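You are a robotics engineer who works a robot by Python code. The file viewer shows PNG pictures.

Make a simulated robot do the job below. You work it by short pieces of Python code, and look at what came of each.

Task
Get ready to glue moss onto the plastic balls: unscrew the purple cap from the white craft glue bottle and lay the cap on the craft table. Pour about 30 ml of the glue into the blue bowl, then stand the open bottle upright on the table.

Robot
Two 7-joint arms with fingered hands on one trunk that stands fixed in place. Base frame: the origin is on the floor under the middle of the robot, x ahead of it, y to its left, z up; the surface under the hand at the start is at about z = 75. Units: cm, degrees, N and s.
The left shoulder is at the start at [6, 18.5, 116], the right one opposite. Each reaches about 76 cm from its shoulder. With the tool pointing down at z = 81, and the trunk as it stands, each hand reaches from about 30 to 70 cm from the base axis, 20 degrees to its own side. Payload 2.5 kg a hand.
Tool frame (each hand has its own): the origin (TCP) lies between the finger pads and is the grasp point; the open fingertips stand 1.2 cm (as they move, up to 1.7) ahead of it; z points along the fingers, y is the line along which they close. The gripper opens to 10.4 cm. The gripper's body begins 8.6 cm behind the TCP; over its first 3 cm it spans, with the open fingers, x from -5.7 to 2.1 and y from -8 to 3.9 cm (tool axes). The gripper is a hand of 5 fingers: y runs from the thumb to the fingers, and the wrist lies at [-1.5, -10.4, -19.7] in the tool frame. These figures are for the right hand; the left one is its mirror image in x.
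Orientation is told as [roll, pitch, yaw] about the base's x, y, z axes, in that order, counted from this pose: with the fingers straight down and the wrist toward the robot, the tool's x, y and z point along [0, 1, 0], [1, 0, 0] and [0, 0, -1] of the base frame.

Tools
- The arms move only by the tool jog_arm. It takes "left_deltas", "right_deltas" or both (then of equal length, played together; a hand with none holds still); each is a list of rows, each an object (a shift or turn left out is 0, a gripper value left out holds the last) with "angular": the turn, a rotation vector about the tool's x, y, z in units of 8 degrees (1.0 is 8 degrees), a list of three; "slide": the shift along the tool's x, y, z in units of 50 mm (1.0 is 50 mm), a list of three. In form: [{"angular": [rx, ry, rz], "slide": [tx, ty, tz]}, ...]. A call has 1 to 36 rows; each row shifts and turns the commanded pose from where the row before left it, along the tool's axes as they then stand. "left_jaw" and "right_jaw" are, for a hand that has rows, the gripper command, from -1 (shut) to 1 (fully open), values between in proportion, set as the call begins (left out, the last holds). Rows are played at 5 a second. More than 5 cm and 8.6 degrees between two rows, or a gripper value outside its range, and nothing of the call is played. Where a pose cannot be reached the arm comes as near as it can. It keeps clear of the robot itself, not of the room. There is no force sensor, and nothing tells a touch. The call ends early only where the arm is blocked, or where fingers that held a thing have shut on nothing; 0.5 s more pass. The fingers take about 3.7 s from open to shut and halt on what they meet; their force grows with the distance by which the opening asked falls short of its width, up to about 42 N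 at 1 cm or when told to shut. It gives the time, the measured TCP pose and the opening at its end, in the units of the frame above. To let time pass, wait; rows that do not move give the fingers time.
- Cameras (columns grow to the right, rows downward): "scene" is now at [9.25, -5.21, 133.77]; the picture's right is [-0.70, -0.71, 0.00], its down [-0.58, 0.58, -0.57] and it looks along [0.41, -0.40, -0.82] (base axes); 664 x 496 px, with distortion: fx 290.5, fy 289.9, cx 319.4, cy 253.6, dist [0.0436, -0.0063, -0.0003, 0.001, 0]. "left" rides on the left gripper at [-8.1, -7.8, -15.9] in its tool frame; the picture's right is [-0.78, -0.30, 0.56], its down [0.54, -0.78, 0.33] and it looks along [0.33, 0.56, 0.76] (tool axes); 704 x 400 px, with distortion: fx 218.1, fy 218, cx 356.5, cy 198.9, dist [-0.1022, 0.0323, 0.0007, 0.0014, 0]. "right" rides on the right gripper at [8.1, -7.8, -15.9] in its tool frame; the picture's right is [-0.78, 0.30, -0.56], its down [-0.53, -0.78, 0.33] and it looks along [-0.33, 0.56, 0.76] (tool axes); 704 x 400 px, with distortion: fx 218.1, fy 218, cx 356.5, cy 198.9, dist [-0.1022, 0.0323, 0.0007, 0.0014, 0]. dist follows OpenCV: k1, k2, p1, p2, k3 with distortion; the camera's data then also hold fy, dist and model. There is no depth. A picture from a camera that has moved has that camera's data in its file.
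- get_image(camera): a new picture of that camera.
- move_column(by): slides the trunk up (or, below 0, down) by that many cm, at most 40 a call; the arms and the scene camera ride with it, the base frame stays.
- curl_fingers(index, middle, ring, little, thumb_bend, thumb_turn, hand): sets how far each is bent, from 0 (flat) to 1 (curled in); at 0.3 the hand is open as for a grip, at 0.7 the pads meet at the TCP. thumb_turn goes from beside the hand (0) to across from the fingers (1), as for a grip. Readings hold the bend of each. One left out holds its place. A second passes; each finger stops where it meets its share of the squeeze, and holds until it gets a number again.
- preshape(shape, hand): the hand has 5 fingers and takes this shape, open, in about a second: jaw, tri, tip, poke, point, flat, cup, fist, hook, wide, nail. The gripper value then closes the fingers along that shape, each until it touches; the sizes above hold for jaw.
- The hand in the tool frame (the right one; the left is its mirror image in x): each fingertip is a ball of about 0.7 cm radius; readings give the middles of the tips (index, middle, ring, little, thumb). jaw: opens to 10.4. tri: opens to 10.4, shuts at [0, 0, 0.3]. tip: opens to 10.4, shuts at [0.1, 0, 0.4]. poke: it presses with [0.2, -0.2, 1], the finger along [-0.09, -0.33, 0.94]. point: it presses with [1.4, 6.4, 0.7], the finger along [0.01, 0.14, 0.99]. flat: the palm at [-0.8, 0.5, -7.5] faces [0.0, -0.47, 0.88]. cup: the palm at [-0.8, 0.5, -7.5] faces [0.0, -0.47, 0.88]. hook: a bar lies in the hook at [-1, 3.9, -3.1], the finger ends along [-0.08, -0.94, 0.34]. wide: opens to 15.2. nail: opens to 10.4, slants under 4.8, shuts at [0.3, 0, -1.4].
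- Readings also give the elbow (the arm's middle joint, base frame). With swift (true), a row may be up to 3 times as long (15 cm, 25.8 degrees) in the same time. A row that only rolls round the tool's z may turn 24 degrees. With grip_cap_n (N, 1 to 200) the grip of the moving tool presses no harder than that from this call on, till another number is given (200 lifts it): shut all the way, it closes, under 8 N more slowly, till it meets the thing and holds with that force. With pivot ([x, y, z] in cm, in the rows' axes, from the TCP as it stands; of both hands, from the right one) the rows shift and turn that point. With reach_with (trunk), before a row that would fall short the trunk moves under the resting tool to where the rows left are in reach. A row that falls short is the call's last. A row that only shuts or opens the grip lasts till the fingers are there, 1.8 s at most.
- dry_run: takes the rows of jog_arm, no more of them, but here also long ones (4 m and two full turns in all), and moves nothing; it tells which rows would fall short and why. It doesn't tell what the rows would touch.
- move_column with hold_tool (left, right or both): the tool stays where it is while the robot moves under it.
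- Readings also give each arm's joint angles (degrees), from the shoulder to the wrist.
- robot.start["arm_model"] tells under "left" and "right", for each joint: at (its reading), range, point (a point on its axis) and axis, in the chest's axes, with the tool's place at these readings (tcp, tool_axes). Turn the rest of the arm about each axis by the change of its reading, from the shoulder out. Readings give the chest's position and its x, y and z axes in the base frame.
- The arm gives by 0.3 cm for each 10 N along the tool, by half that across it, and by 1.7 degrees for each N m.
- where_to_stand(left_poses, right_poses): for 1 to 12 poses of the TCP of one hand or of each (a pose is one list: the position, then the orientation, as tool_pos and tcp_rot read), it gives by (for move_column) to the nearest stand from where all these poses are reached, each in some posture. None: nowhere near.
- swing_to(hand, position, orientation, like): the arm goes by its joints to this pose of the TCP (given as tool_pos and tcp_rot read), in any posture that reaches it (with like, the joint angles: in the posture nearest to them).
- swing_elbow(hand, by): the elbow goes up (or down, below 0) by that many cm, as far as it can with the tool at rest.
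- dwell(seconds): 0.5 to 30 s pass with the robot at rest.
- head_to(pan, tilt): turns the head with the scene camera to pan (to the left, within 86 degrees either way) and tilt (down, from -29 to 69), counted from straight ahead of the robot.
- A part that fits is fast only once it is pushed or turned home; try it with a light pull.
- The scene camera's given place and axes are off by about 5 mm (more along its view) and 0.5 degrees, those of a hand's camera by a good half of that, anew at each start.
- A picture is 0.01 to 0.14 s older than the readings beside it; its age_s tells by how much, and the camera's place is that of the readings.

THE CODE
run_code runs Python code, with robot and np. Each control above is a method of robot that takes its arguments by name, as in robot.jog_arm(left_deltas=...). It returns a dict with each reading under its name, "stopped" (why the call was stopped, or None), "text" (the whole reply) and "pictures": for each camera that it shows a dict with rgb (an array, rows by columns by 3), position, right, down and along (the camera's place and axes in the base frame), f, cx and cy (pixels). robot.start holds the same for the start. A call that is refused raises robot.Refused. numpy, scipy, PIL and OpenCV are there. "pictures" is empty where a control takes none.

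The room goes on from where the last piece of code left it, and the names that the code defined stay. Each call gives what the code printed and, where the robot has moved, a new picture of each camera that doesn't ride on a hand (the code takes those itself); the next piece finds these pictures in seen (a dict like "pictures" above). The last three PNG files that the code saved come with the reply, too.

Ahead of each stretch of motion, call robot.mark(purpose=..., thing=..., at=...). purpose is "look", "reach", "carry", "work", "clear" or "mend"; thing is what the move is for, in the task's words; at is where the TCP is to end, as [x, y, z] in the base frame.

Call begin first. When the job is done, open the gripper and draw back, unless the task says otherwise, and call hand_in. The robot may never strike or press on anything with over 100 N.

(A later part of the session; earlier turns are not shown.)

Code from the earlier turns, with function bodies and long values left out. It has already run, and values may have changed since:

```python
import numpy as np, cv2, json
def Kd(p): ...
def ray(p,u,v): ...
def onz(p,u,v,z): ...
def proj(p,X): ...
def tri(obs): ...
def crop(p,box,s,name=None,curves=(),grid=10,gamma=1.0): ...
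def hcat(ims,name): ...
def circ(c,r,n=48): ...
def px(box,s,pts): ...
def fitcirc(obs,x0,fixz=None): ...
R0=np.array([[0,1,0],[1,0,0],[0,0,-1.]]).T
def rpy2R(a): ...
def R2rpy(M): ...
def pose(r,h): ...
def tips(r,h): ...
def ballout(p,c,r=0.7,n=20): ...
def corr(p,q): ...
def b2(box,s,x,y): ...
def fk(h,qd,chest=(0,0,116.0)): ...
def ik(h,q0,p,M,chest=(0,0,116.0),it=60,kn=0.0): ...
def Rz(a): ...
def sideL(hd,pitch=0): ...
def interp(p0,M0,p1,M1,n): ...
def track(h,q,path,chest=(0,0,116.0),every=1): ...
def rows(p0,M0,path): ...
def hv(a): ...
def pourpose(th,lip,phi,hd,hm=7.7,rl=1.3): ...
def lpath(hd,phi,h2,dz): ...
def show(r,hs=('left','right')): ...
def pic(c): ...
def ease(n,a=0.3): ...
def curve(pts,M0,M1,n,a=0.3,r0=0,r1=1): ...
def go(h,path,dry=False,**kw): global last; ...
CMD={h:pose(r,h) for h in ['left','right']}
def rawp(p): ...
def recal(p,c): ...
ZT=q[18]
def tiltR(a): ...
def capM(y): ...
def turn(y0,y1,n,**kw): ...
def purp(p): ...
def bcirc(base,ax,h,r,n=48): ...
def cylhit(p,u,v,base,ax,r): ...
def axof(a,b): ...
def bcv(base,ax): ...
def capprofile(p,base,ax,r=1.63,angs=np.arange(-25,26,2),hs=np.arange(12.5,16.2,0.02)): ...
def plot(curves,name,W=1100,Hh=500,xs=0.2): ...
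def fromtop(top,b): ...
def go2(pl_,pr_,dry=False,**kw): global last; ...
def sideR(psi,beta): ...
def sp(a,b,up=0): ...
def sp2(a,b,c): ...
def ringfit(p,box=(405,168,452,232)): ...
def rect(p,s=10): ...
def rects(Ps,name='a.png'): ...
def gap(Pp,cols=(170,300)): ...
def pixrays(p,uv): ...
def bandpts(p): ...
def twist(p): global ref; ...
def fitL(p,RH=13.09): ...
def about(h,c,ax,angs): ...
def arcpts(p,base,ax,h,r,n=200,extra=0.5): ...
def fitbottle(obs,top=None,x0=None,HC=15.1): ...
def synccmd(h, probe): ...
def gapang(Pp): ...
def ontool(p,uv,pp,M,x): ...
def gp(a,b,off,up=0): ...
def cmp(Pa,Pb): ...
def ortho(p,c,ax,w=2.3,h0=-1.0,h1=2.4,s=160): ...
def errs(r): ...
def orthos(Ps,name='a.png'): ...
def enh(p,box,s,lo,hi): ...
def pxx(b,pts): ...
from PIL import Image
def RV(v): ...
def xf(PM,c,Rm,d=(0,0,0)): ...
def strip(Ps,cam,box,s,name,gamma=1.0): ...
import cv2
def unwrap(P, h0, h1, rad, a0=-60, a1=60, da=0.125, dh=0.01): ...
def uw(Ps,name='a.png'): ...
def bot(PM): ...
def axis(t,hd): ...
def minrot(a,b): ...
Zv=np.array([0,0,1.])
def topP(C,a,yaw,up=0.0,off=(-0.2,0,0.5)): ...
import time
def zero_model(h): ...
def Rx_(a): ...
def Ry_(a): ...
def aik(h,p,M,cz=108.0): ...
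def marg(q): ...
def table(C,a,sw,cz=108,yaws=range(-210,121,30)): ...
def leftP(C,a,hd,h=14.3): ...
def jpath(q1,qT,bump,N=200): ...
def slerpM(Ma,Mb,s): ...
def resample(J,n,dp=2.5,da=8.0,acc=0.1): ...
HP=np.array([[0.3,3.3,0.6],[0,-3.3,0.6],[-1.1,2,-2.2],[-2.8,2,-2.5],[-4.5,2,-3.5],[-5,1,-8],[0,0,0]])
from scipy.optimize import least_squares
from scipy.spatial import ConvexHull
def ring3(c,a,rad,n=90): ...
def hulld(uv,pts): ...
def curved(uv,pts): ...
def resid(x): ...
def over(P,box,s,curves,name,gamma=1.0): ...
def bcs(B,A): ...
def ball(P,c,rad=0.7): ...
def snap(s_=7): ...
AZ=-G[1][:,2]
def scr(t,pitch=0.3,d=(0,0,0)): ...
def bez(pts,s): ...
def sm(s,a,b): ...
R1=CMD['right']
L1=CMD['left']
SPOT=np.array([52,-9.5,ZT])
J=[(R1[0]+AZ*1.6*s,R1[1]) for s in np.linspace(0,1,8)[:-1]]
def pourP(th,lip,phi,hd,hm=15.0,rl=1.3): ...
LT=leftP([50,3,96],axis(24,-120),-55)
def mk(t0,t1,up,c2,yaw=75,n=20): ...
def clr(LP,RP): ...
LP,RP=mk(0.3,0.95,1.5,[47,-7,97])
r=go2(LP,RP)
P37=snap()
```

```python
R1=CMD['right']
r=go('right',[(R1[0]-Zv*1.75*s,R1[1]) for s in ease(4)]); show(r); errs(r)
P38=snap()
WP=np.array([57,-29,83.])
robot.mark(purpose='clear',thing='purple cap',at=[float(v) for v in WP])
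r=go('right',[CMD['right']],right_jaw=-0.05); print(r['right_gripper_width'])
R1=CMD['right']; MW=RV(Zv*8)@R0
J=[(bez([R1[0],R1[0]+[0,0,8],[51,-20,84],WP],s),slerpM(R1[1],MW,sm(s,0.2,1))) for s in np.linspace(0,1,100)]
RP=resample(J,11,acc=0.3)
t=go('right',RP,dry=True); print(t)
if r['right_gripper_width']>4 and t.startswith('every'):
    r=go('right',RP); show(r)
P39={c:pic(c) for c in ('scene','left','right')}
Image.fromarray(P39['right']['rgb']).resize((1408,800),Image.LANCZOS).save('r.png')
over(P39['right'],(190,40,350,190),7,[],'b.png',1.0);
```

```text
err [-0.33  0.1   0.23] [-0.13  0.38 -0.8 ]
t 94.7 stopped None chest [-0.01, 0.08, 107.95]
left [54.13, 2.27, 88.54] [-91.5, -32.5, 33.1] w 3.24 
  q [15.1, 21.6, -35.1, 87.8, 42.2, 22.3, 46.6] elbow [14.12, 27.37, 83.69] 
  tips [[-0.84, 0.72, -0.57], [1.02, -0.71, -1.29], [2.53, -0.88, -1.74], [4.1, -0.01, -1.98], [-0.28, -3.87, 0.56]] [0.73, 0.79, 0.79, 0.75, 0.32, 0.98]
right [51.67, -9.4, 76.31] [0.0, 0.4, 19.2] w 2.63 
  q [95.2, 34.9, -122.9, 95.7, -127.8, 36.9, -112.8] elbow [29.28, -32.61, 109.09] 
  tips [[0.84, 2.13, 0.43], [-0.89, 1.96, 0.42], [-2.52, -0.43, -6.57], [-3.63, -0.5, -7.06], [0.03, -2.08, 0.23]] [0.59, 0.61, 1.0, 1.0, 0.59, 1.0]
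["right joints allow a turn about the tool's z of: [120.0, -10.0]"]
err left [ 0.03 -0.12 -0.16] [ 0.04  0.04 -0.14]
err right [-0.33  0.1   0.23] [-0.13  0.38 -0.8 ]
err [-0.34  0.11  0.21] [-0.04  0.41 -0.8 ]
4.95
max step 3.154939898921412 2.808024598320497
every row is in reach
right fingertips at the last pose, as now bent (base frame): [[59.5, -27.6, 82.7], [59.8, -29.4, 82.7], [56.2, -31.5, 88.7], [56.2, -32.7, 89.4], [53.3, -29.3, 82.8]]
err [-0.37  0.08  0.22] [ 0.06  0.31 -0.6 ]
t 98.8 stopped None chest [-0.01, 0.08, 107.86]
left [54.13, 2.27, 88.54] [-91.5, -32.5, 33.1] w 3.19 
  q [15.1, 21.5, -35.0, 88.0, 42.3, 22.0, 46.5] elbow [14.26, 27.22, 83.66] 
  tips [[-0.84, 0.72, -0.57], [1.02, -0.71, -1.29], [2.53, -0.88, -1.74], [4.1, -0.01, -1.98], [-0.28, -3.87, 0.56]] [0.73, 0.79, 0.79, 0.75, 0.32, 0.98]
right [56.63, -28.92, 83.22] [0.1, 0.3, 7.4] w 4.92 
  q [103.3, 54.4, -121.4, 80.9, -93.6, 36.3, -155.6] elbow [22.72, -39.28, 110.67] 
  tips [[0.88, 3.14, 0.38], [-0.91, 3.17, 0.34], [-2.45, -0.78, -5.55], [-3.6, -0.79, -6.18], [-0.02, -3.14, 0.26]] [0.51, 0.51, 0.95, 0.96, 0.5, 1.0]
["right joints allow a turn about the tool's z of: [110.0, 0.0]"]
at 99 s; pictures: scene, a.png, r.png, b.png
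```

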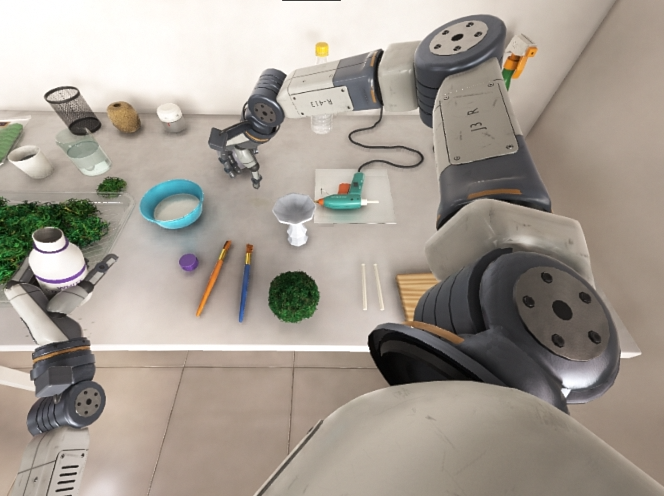

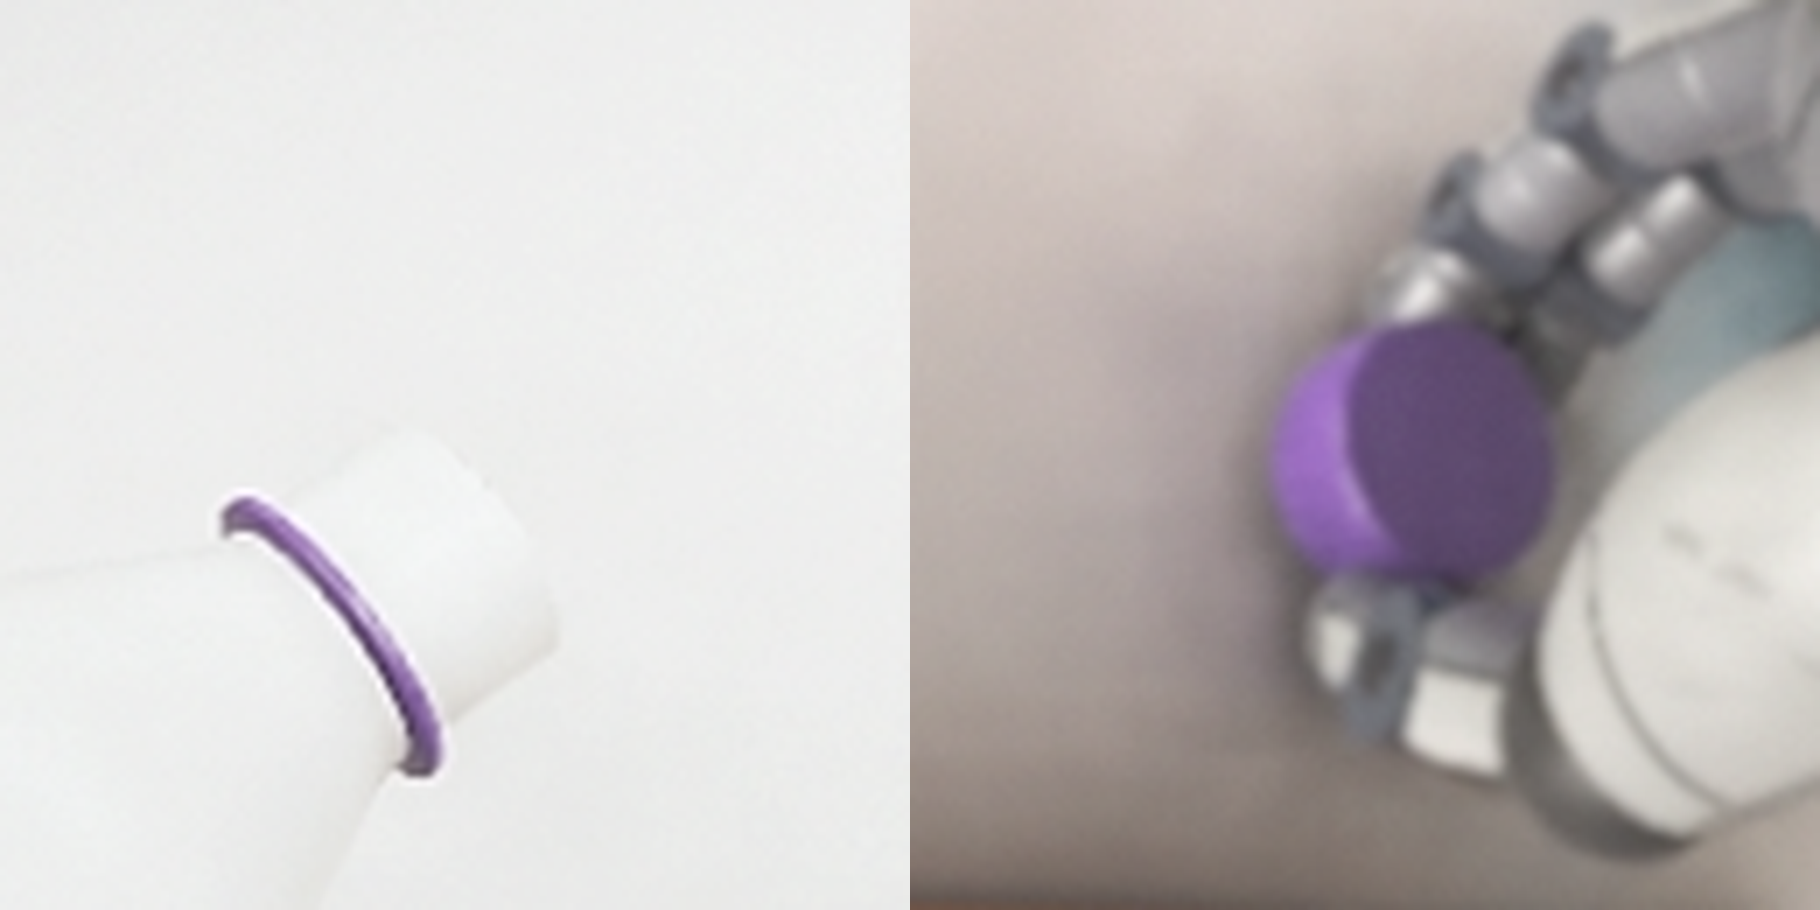

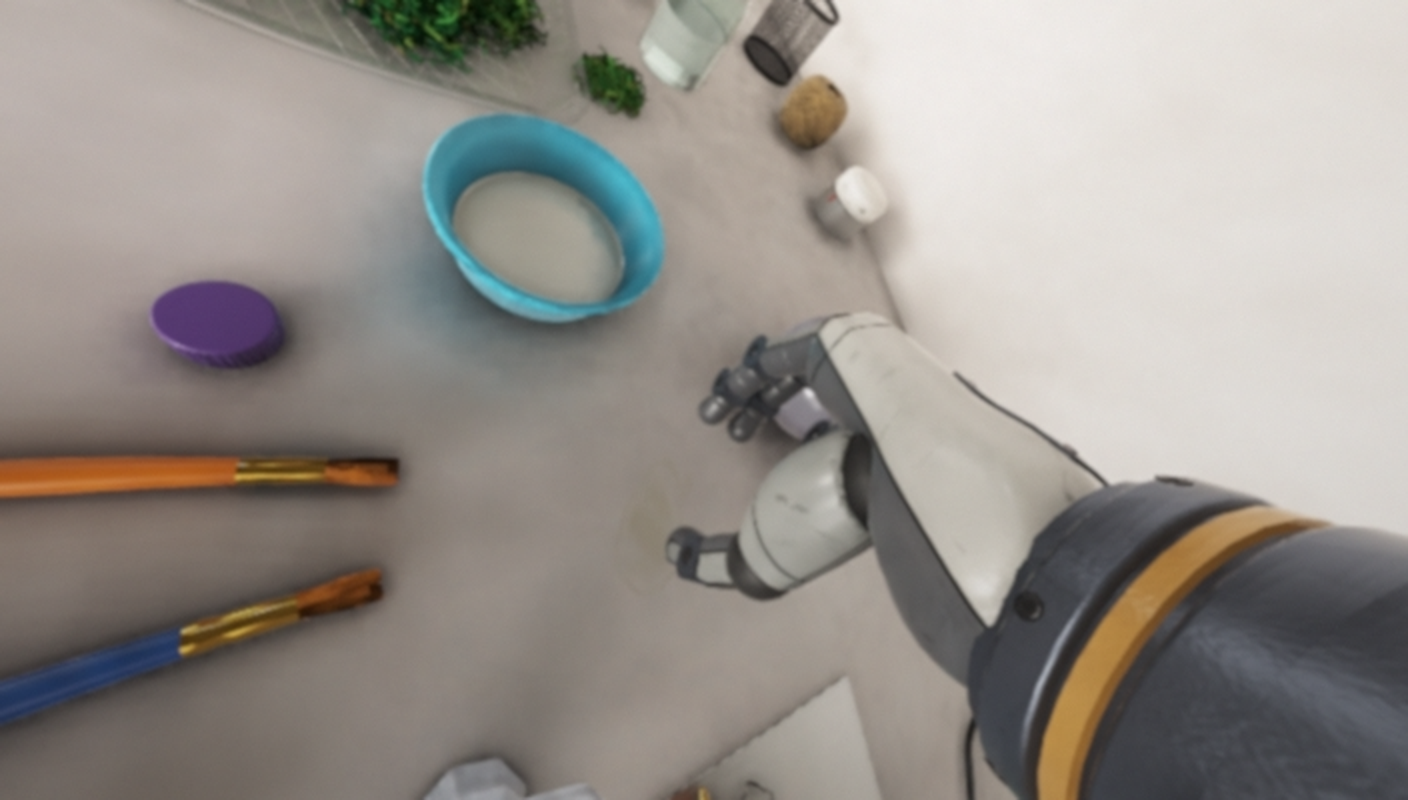

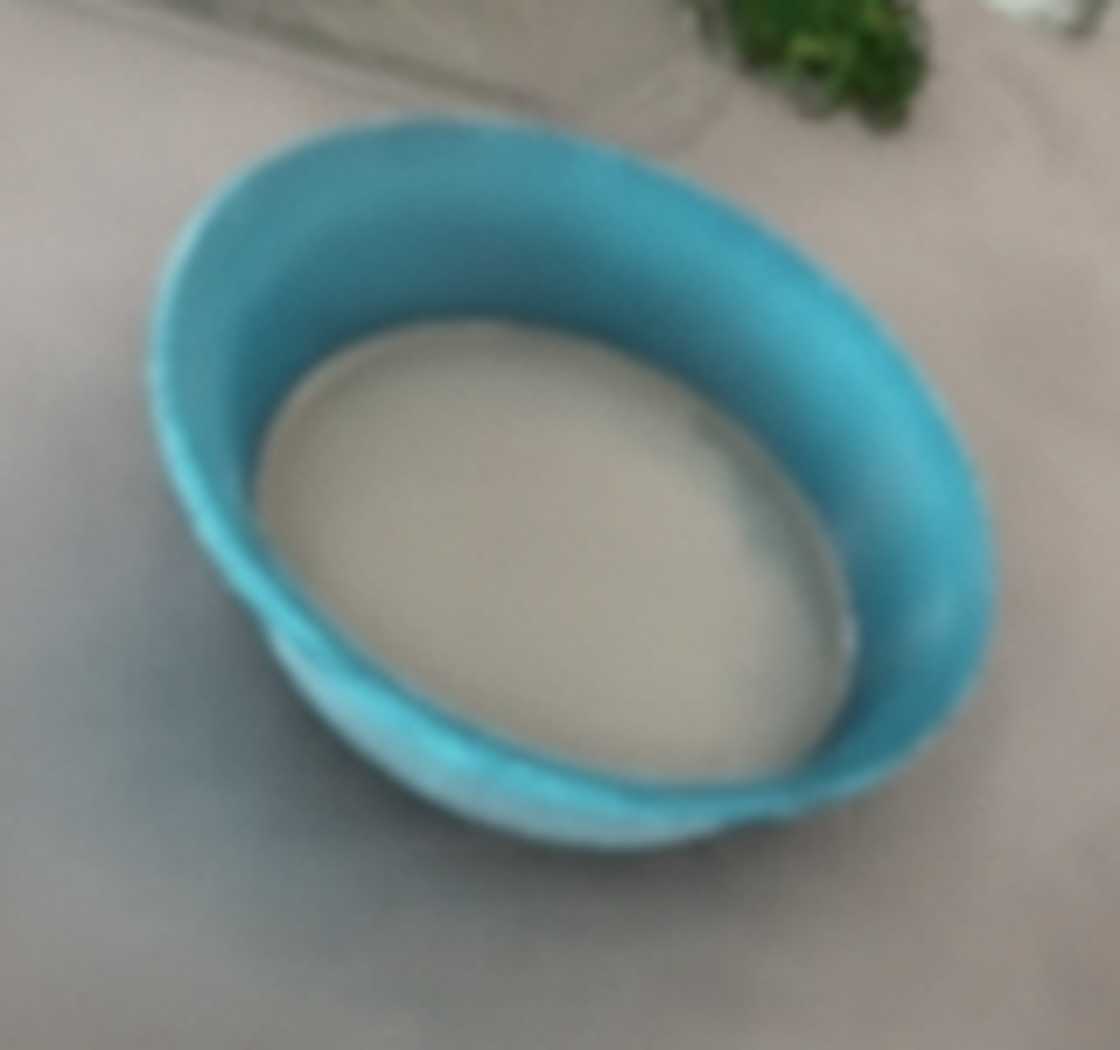

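```python
from scipy.ndimage import map_coordinates
def edgepts(P,c,z,rad,angs,sign,w=6.0,minc=22):
    """sign=+1: blue lies outside; -1: blue lies inside"""
    im=P['rgb'].astype(float); bl=im[...,2]-im[...,0]
    t=np.radians(angs)
    f=lambda t,rr: np.array(proj(P,np.stack([c[0]+rr*np.cos(t),c[1]+rr*np.sin(t),np.full(len(t),z)],1)))
    uv=f(t,rad); tg=f(t+0.01,rad)-uv; tg/=np.linalg.norm(tg,axis=1)[:,None]
    nr=np.stack([tg[:,1],-tg[:,0]],1); nr*=np.sign(((f(t,rad+0.1)-uv)*nr).sum(1))[:,None]
    s=np.arange(-w-4,w+4.01,0.25); out=[];aa=[]
    for k in range(len(t)):
        pr_=0
        for o in (-1,0,1):
            q=uv[k]+np.outer(s*sign,nr[k])+o*tg[k]; pr_=pr_+map_coordinates(bl,[q[:,1],q[:,0]],order=1)/3
        g=pr_[8:]-pr_[:-8]; i=np.argmax(g[12:-12])+16
        lo=pr_[i-14:i-9].mean(); hi=pr_[i+10:i+15].mean()
        if hi-lo<minc: continue
        m=(lo+hi)/2; seg=pr_[i-8:i+9]; j=np.where((seg[:-1]<m)&(seg[1:]>=m))[0]
        if not len(j): continue
        j=j[0]; ss=s[i-8+j]+0.25*(m-seg[j])/(seg[j+1]-seg[j])
        out.append(uv[k]+ss*sign*nr[k]); aa.append(angs[k])
    return np.array(out),np.array(aa)
def sdist(P,c,z,rad,pts):
    return hulld(np.array(proj(P,ring3(np.array([c[0],c[1],z]),Zv,rad,240))),pts)
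PR,PS=P39['right'],P39['scene']
c0=(65.67,-14.92)
eRr,_=edgepts(PR,c0,79.5,6.8,np.arange(-110,150,4.),-1,4); eRl,aRl=edgepts(PR,c0,76.45,5.2,np.arange(-70,115,3.),1,5)
eSr,_=edgepts(PS,c0,79.5,6.8,np.arange(-120,100,5.),-1,3); eSl,_=edgepts(PS,c0,76.45,5.2,np.arange(-85,70,5.),1,3)
def res(x):
    return np.concatenate([sdist(PR,x[:2],x[2],x[3],eRr),sdist(PR,x[:2],x[4],x[5],eRl),sdist(PS,x[:2],x[2],x[3],eSr+x[6:8]),sdist(PS,x[:2],x[4],x[5],eSl+x[6:8]),x[6:8]*2])
s=least_squares(res,[*c0,79.5,6.8,76.45,5.2,0,0],loss='soft_l1',f_scale=0.3); X0=s.x; print(X0.round(3),np.sqrt(np.mean(s.fun**2)),len(eRr),len(eRl),len(eSr),len(eSl))
def dots(im,box,s_,pts):
    for u,v in (pts+0.5-np.array(box[:2]))*s_: cv2.circle(im,(int(u),int(v)),2,(255,255,0),-1)
cv=[ring3(np.r_[X0[:2],X0[2]],Zv,X0[3]),ring3(np.r_[X0[:2],X0[4]],Zv,X0[5])]
im=over(PR,(190,40,350,190),7,cv,None); dots(im,(190,40),7,np.vstack([eRr,eRl])); Image.fromarray(im).save('a.png')
im=over(PS,(130,170,215,240),12,cv,None); dots(im,(130,170),12,np.vstack([eSr,eSl])); Image.fromarray(im).save('b.png')
pl,Ml=pose(r,'left'); B,A_=bot((pl,Ml))
prof=[(0.1,2.75),(2.1,2.75),(8.27,2.75),(10.2,2.75),(13.09,1.6),(14.85,1.42)]
ims=[over(P39['left'],(270,110,480,330),4,[ring3(B+h*A_,A_,rr) for h,rr in prof],None,3.0),over(PS,(0,210,110,320),8,[ring3(B+h*A_,A_,rr) for h,rr in prof],None,1.0)]
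Image.fromarray(np.concatenate(ims,1)).save('c.png')
```

```text
[ 66.07 -15.05  79.31   6.76  76.35   5.25   0.06  -0.92] 0.2093665698418174 65 62 44 31
at 99 s; pictures: a.png, b.png, c.png
```

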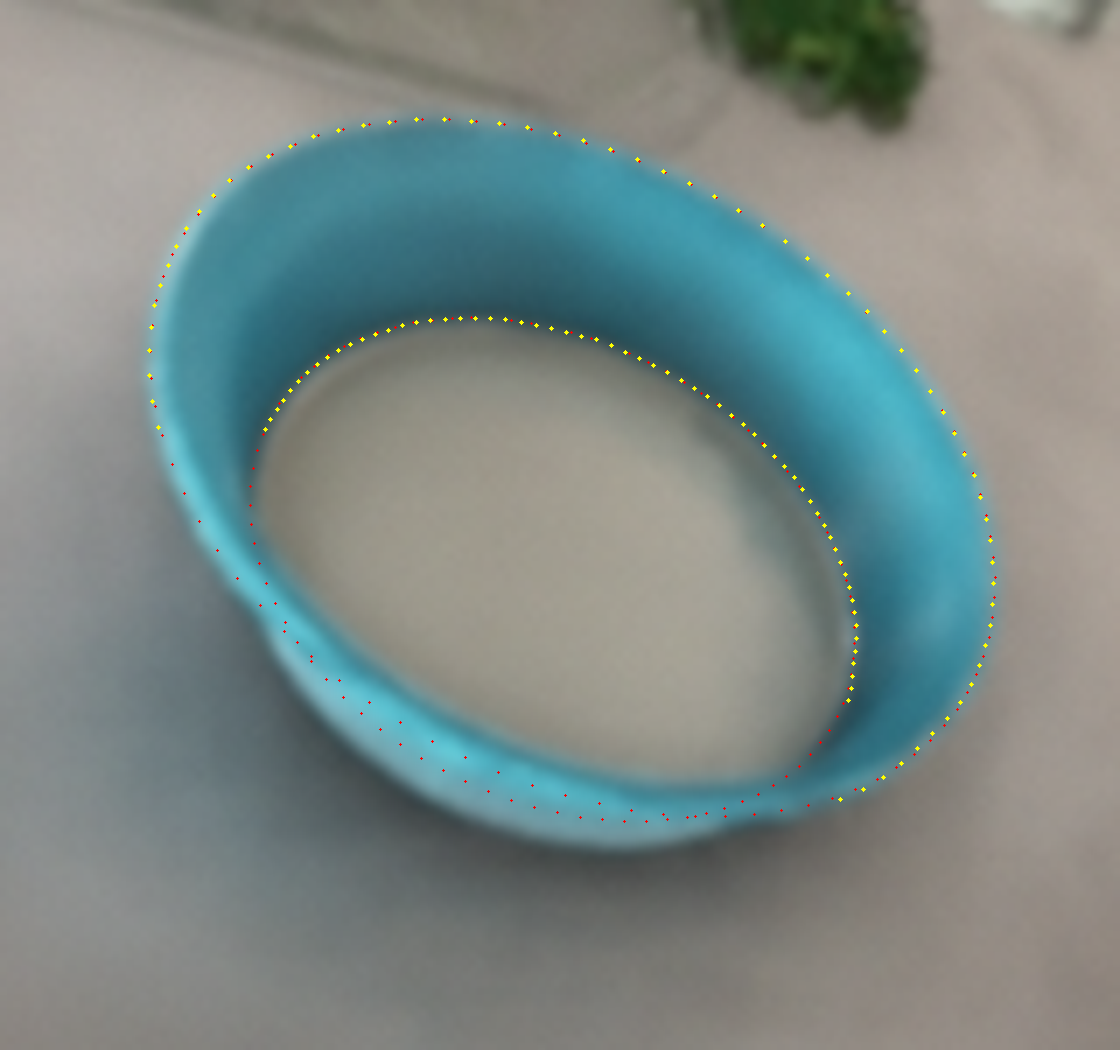

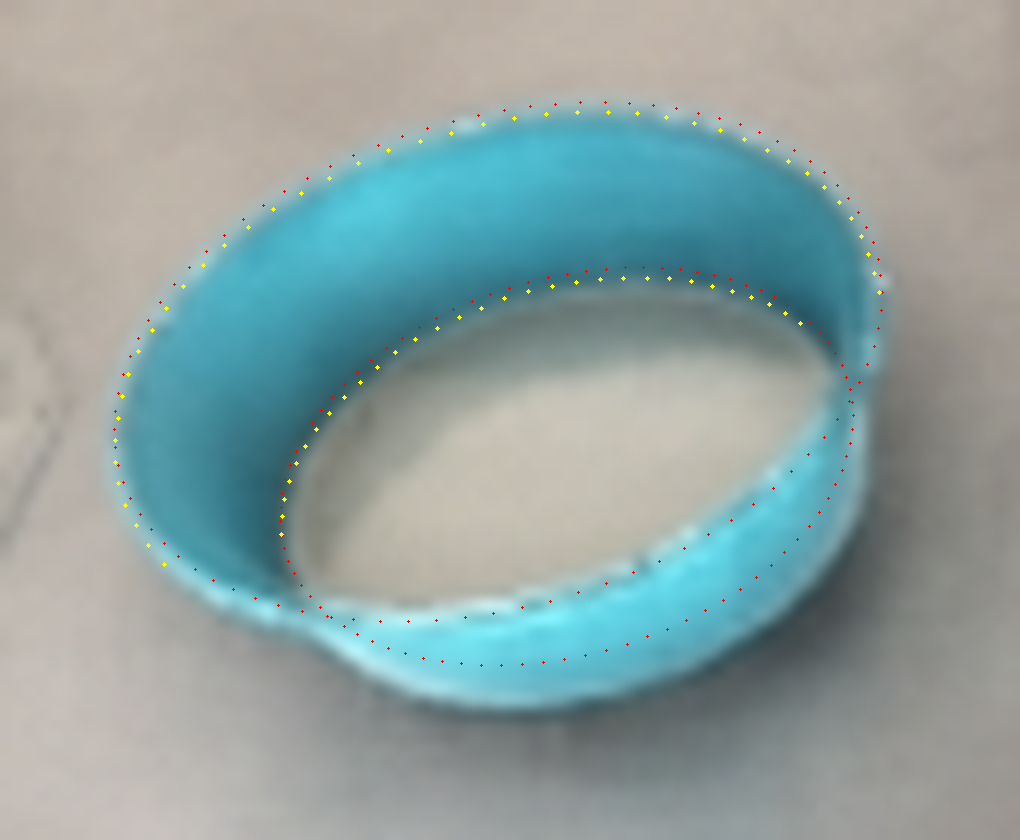

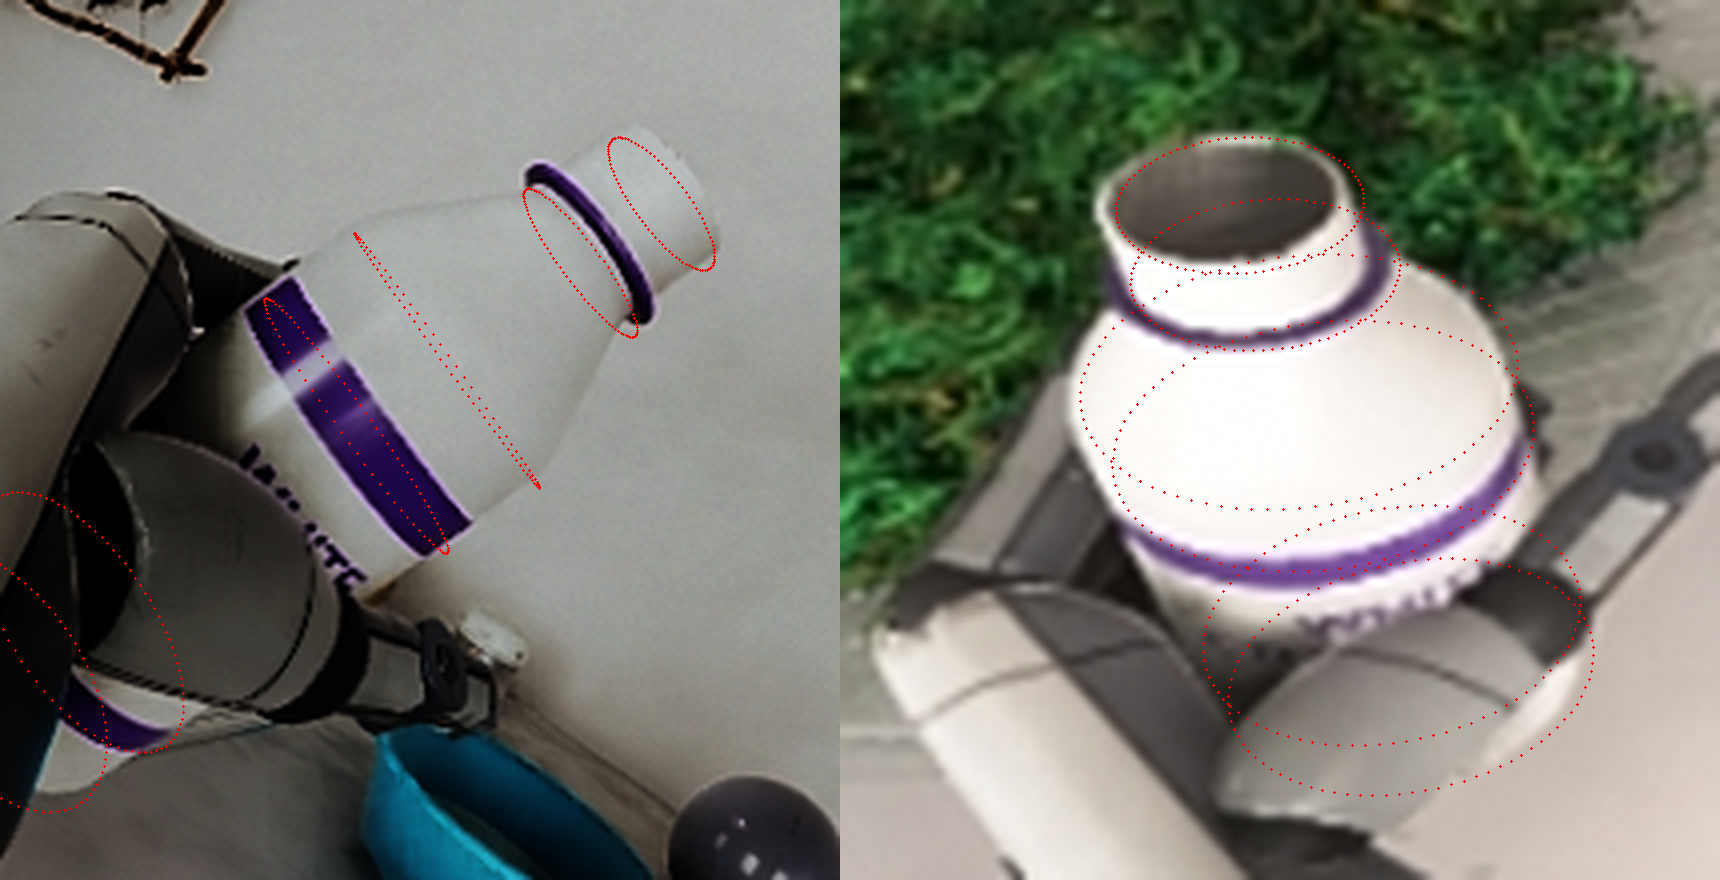

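```python
g=np.arange(-2.7,2.71,0.06); hh=np.arange(0.15,14.9,0.06)+0.03
XX,YY,HH=np.meshgrid(g,g,hh,indexing='ij'); ins=np.hypot(XX,YY)<np.interp(HH,[10.2,12.9],[2.63,1.3]); xs,hs=XX[ins],HH[ins]
def Vret(th,head=0):
    t=np.radians(th); return ((hs-14.9)*np.cos(t)-(xs-1.3)*np.sin(t)<head).sum()*0.06**3
print([(th,int(Vret(th))) for th in (0,30,40,45,50,55,60,63,66,69,72,75,78,81,84,87,90,95,100)])
PHI,HD=-90,-50
def lipz(th): 
    t=np.radians(th); return max(81+14.9*np.cos(t)+1.45*np.sin(t), 80.2+8.4*np.cos(t)+5.4*np.sin(t)+0.8*np.clip((80-th)/12,0,1),85.6)
def PP(th): return pourP(th,[65.8,-13.0,lipz(th)],PHI,HD)
im=[]
LH=np.array(r['left_fingertips']+[[4.5,4,-4],[5.5,2,-8],[-1,4.5,-4]])
cv=[]
for th in (40,60,70,80,90):
    Lp=PP(th); B,A_=bot(Lp); X=Lp[0]+LH@Lp[1].T; print(th,round(lipz(th),1),B.round(1),X[[3,4,5,6]].round(1).tolist())
    rg=ring3(B,A_,2.75,30); rg[:,2]=79; cv.append(rg)
over(PS,(10,150,230,330),6,cv,'a.png')
L1=CMD['left']; T=PP(42)
J=[(bez([L1[0],L1[0]+[3,-4,2],T[0]+[-3,1,1],T[0]],s),slerpM(L1[1],T[1],s)) for s in np.linspace(0,1,60)]
LP=resample(J,14,acc=0.35)
print(go('left',LP+[PP(t) for t in range(46,121,4)],dry=True))
track('left',r['left_joint angles'],LP+[PP(t) for t in range(46,121,4)],chest=(0,0,107.9),every=3)
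```

```text
[(0, 262), (30, 258), (40, 256), (45, 255), (50, 252), (55, 248), (60, 240), (63, 234), (66, 227), (69, 217), (72, 203), (75, 184), (78, 159), (81, 131), (84, 102), (87, 73), (90, 48), (95, 12), (100, 1)]
40 93.3 [65.8 -2.4 82.7] [[68.5, -5.4, 83.6], [66.1, -11.3, 83.9], [70.3, -2.2, 86.2], [66.6, 0.5, 85.6]]
60 89.9 [65.8  0.6 83.5] [[68.5, -2.5, 83.3], [66.1, -8.2, 81.6], [70.3, -0.4, 86.9], [66.6, 2.3, 87.2]]
70 88.8 [65.8  1.5 84.9] [[68.5, -1.6, 84.2], [66.1, -6.8, 81.5], [70.3, -0.1, 88.1], [66.6, 2.5, 88.9]]
80 87.0 [65.8  2.  85.7] [[68.5, -0.9, 84.4], [66.1, -5.6, 80.9], [70.3, -0.1, 88.5], [66.6, 2.3, 89.7]]
90 85.6 [65.8  2.  86.9] [[68.5, -0.7, 85.2], [66.1, -4.7, 80.9], [70.3, -0.6, 89.3], [66.6, 1.6, 91.0]]
max step 2.0951718983737617 4.0000000000000195
every row is in reach
left fingertips at the last pose, as now bent (base frame): [[68.5, -6.2, 88.2], [67.6, -4.1, 88.8], [67.6, -2.8, 89.7], [68.5, -1.9, 91.0], [66.2, -3.4, 85.4]]
2 [ 16.  17. -33.  88.  42.  17.  42.] err 0.000 elbow [15. 26. 83.] wrist [38. 13. 83.]
5 [ 22.   6. -29.  80.  39.   9.  33.] err 0.000 elbow [18. 21. 84.] wrist [41.  9. 84.]
8 [ 31.  -4. -27.  62.  36.   8.  28.] err 0.000 elbow [22. 16. 86.] wrist [45.  5. 85.]
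11 [ 42. -10. -25.  44.  34.  11.  24.] err 0.000 elbow [25. 13. 89.] wrist [48.  2. 85.]
14 [ 43. -12. -22.  42.  32.   8.  19.] err 0.000 elbow [25. 12. 90.] wrist [49.  2. 86.]
17 [ 41. -13. -15.  47.  25.  -1.   8.] err 0.000 elbow [25. 12. 89.] wrist [49.  3. 87.]
20 [ 39. -16.  -8.  53.  14. -10.   1.] err 0.000 elbow [24. 11. 89.] wrist [49.  4. 89.]
23 [ 40. -18.  -5.  55.   2. -16.  -4.] err 0.000 elbow [24. 10. 89.] wrist [49.  3. 91.]
26 [ 41. -21.  -3.  57.  -9. -23.  -6.] err 0.000 elbow [24.  9. 90.] wrist [49.  2. 93.]
29 [ 43. -23.  -5.  58. -20. -30.  -7.] err 0.000 elbow [25.  8. 91.] wrist [49.  0. 96.]
32 [ 47. -23. -11.  56. -28. -37.  -5.] err 0.000 elbow [26.  8. 93.] wrist [49. -2. 98.]
at 99 s; pictures: scene, a.png
```

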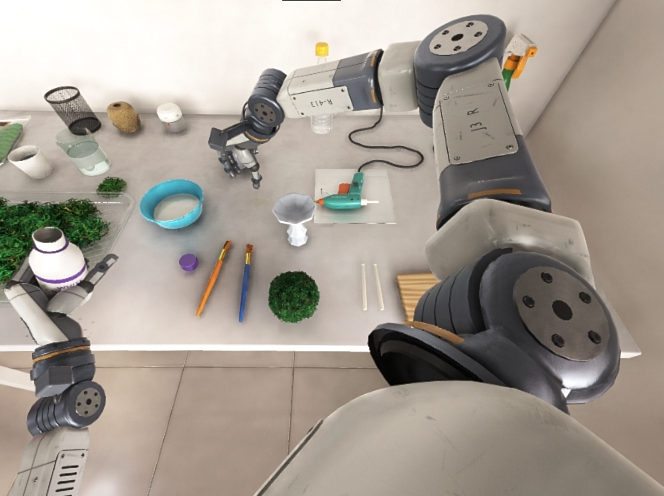

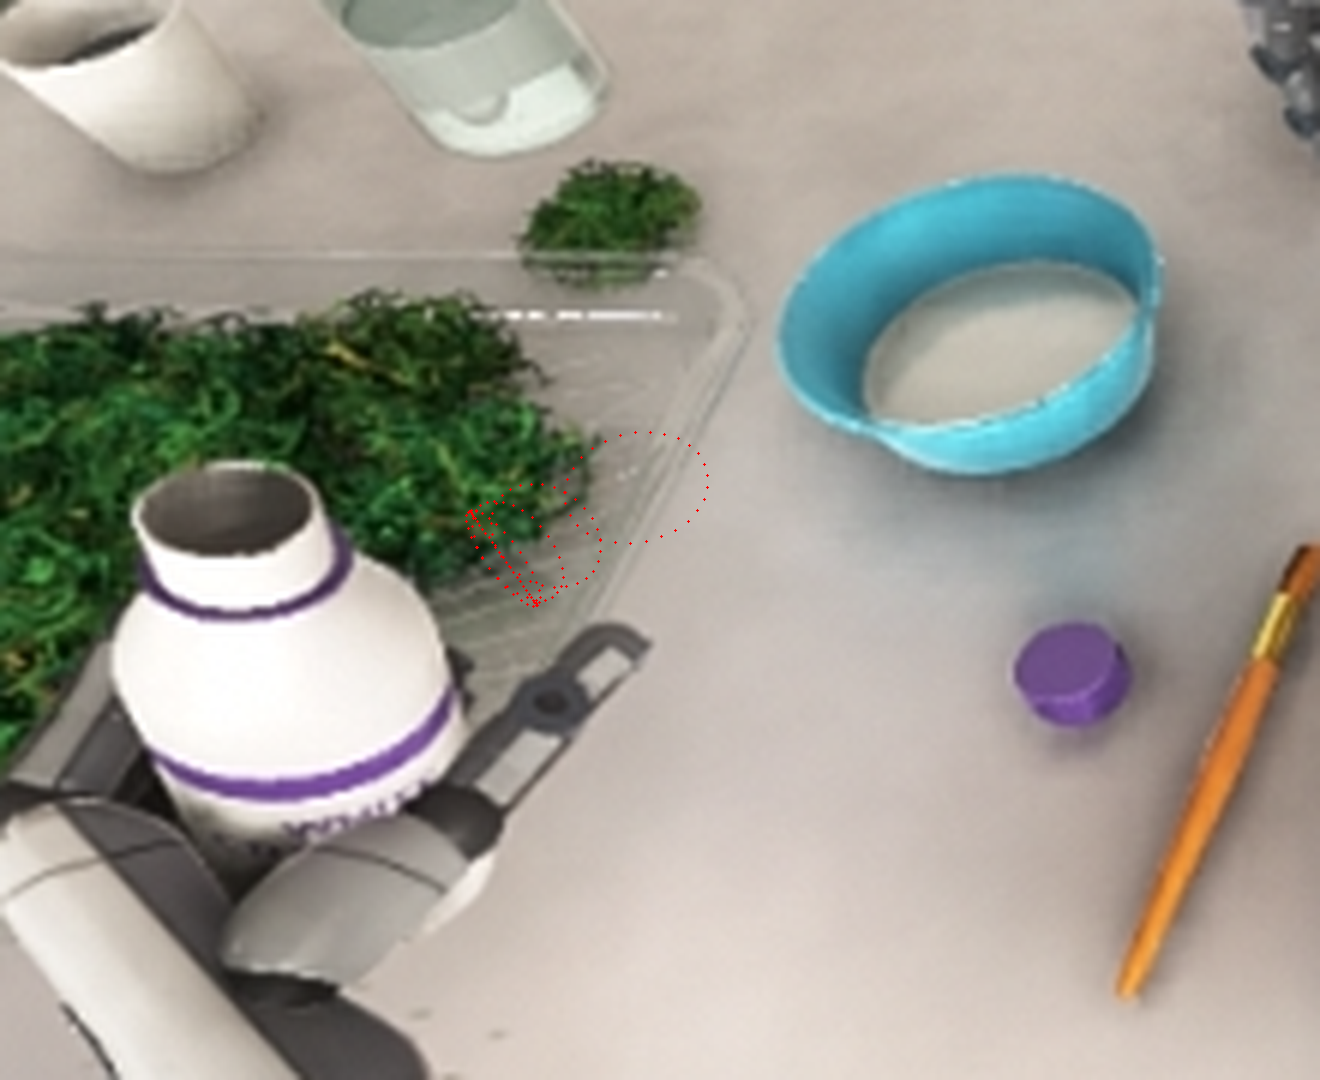

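```python
PHI,HD=-86,-50
cB=X0[:2]
def level(rgb,z=None,rad=None,full=False):
    P=dict(PR); P['rgb']=rgb
    er,_=edgepts(P,cB,X0[2],X0[3],np.arange(-110,150,6.),-1,3)
    H=ConvexHull(np.array(proj(PR,ring3(np.r_[cB,X0[2]],Zv,X0[3],240)))).equations
    sh=least_squares(lambda d:((er-d)@H[:,:2].T+H[:,2]).max(1),[0.,0.],loss='soft_l1',f_scale=0.2).x
    z=z or X0[4]+0.15; rad=rad or X0[5]+0.05
    el,_=edgepts(P,cB,z,rad,np.arange(-70,115,3.),1,4)
    s=least_squares(lambda x:sdist(PR,cB,x[0],x[1],el-sh),[z,rad],loss='soft_l1',f_scale=0.1)
    return (s.x[0],s.x[1],float(np.median(np.abs(s.fun))),sh)+((el,) if full else ())
t0=time.time(); Z0=[level(robot.get_image(camera='right')['pictures']['right']['rgb']) for _ in range(5)]; print((time.time()-t0)/5); print(Z0)
z0=np.mean([x[0] for x in Z0]); r0=np.mean([x[1] for x in Z0])
def vol(l): return np.pi/3*(l[0]-z0)*(r0*r0+r0*l[1]+l[1]**2)
t0=time.time(); level(PR['rgb']); print('fit time',time.time()-t0)
L1=CMD['left']; T=PP(42)
J=[(bez([L1[0],L1[0]+[3,-4,2],T[0]+[-3,0,1.5],T[0]],s),slerpM(L1[1],T[1],s)) for s in np.linspace(0,1,60)]+[PP(t) for t in range(43,56)]
LP=resample(J,18,da=4.0,acc=0.3)
robot.mark(purpose='carry',thing='white craft glue bottle',at=[float(v) for v in LP[-1][0]])
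r=go('left',LP); show(r,('left',))
def tilt(r): return np.degrees(np.arccos(bot(pose(r,'left'))[1][2]))
print(tilt(r))
def psnap():
    P={c:pic(c) for c in ('right','scene','left')}
    over(P['right'],(170,0,400,180),6,[],'a.png'); over(P['left'],(330,100,600,380),4,[],'b.png'); over(P['scene'],(70,130,230,260),7,[],'c.png')
    l=level(P['right']['rgb']); print(np.round(l[:3],3),l[3],'vol',round(vol(l),1)); return P
P40=psnap()
```

```text
0.5513731479644776
[(np.float64(76.36110500745559), np.float64(5.238405740938292), 0.14411820002048792, array([-0.1 , -0.06])), (np.float64(76.35895465986451), np.float64(5.2408084574477165), 0.14935339097577582, array([-0.09, -0.08])), (np.float64(76.36438768342857), np.float64(5.239707762724531), 0.14453879054173058, array([-0.1 , -0.07])), (np.float64(76.36538793704935), np.float64(5.237166708766229), 0.12395951417594642, array([-0.09, -0.07])), (np.float64(76.35881164947337), np.float64(5.2423548311983446), 0.15029987215758922, array([-0.1 , -0.07]))]
fit time 0.030377864837646484
err [ 0.01 -0.13 -0.08] [-0.03  0.01  0.07]
t 103.7 stopped None chest [-0.01, 0.08, 107.91]
left [68.03, -7.54, 84.48] [-48.5, -37.2, 18.5] w 3.19 
  q [53.7, 4.0, -65.4, 51.4, 129.9, 24.2, -41.6] elbow [28.13, 18.82, 92.68] 
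  tips [[-0.84, 0.72, -0.57], [1.02, -0.71, -1.29], [2.53, -0.88, -1.74], [4.1, -0.01, -1.98], [-0.28, -3.87, 0.56]] [0.73, 0.79, 0.79, 0.75, 0.32, 0.98]
["left joints allow a turn about the tool's z of: [10.0, -70.0]"]
54.96730654054517
[76.37  5.23  0.11] [ 0.11 -0.09] vol 0.8
at 104 s; pictures: scene, a.png, b.png, c.png
```

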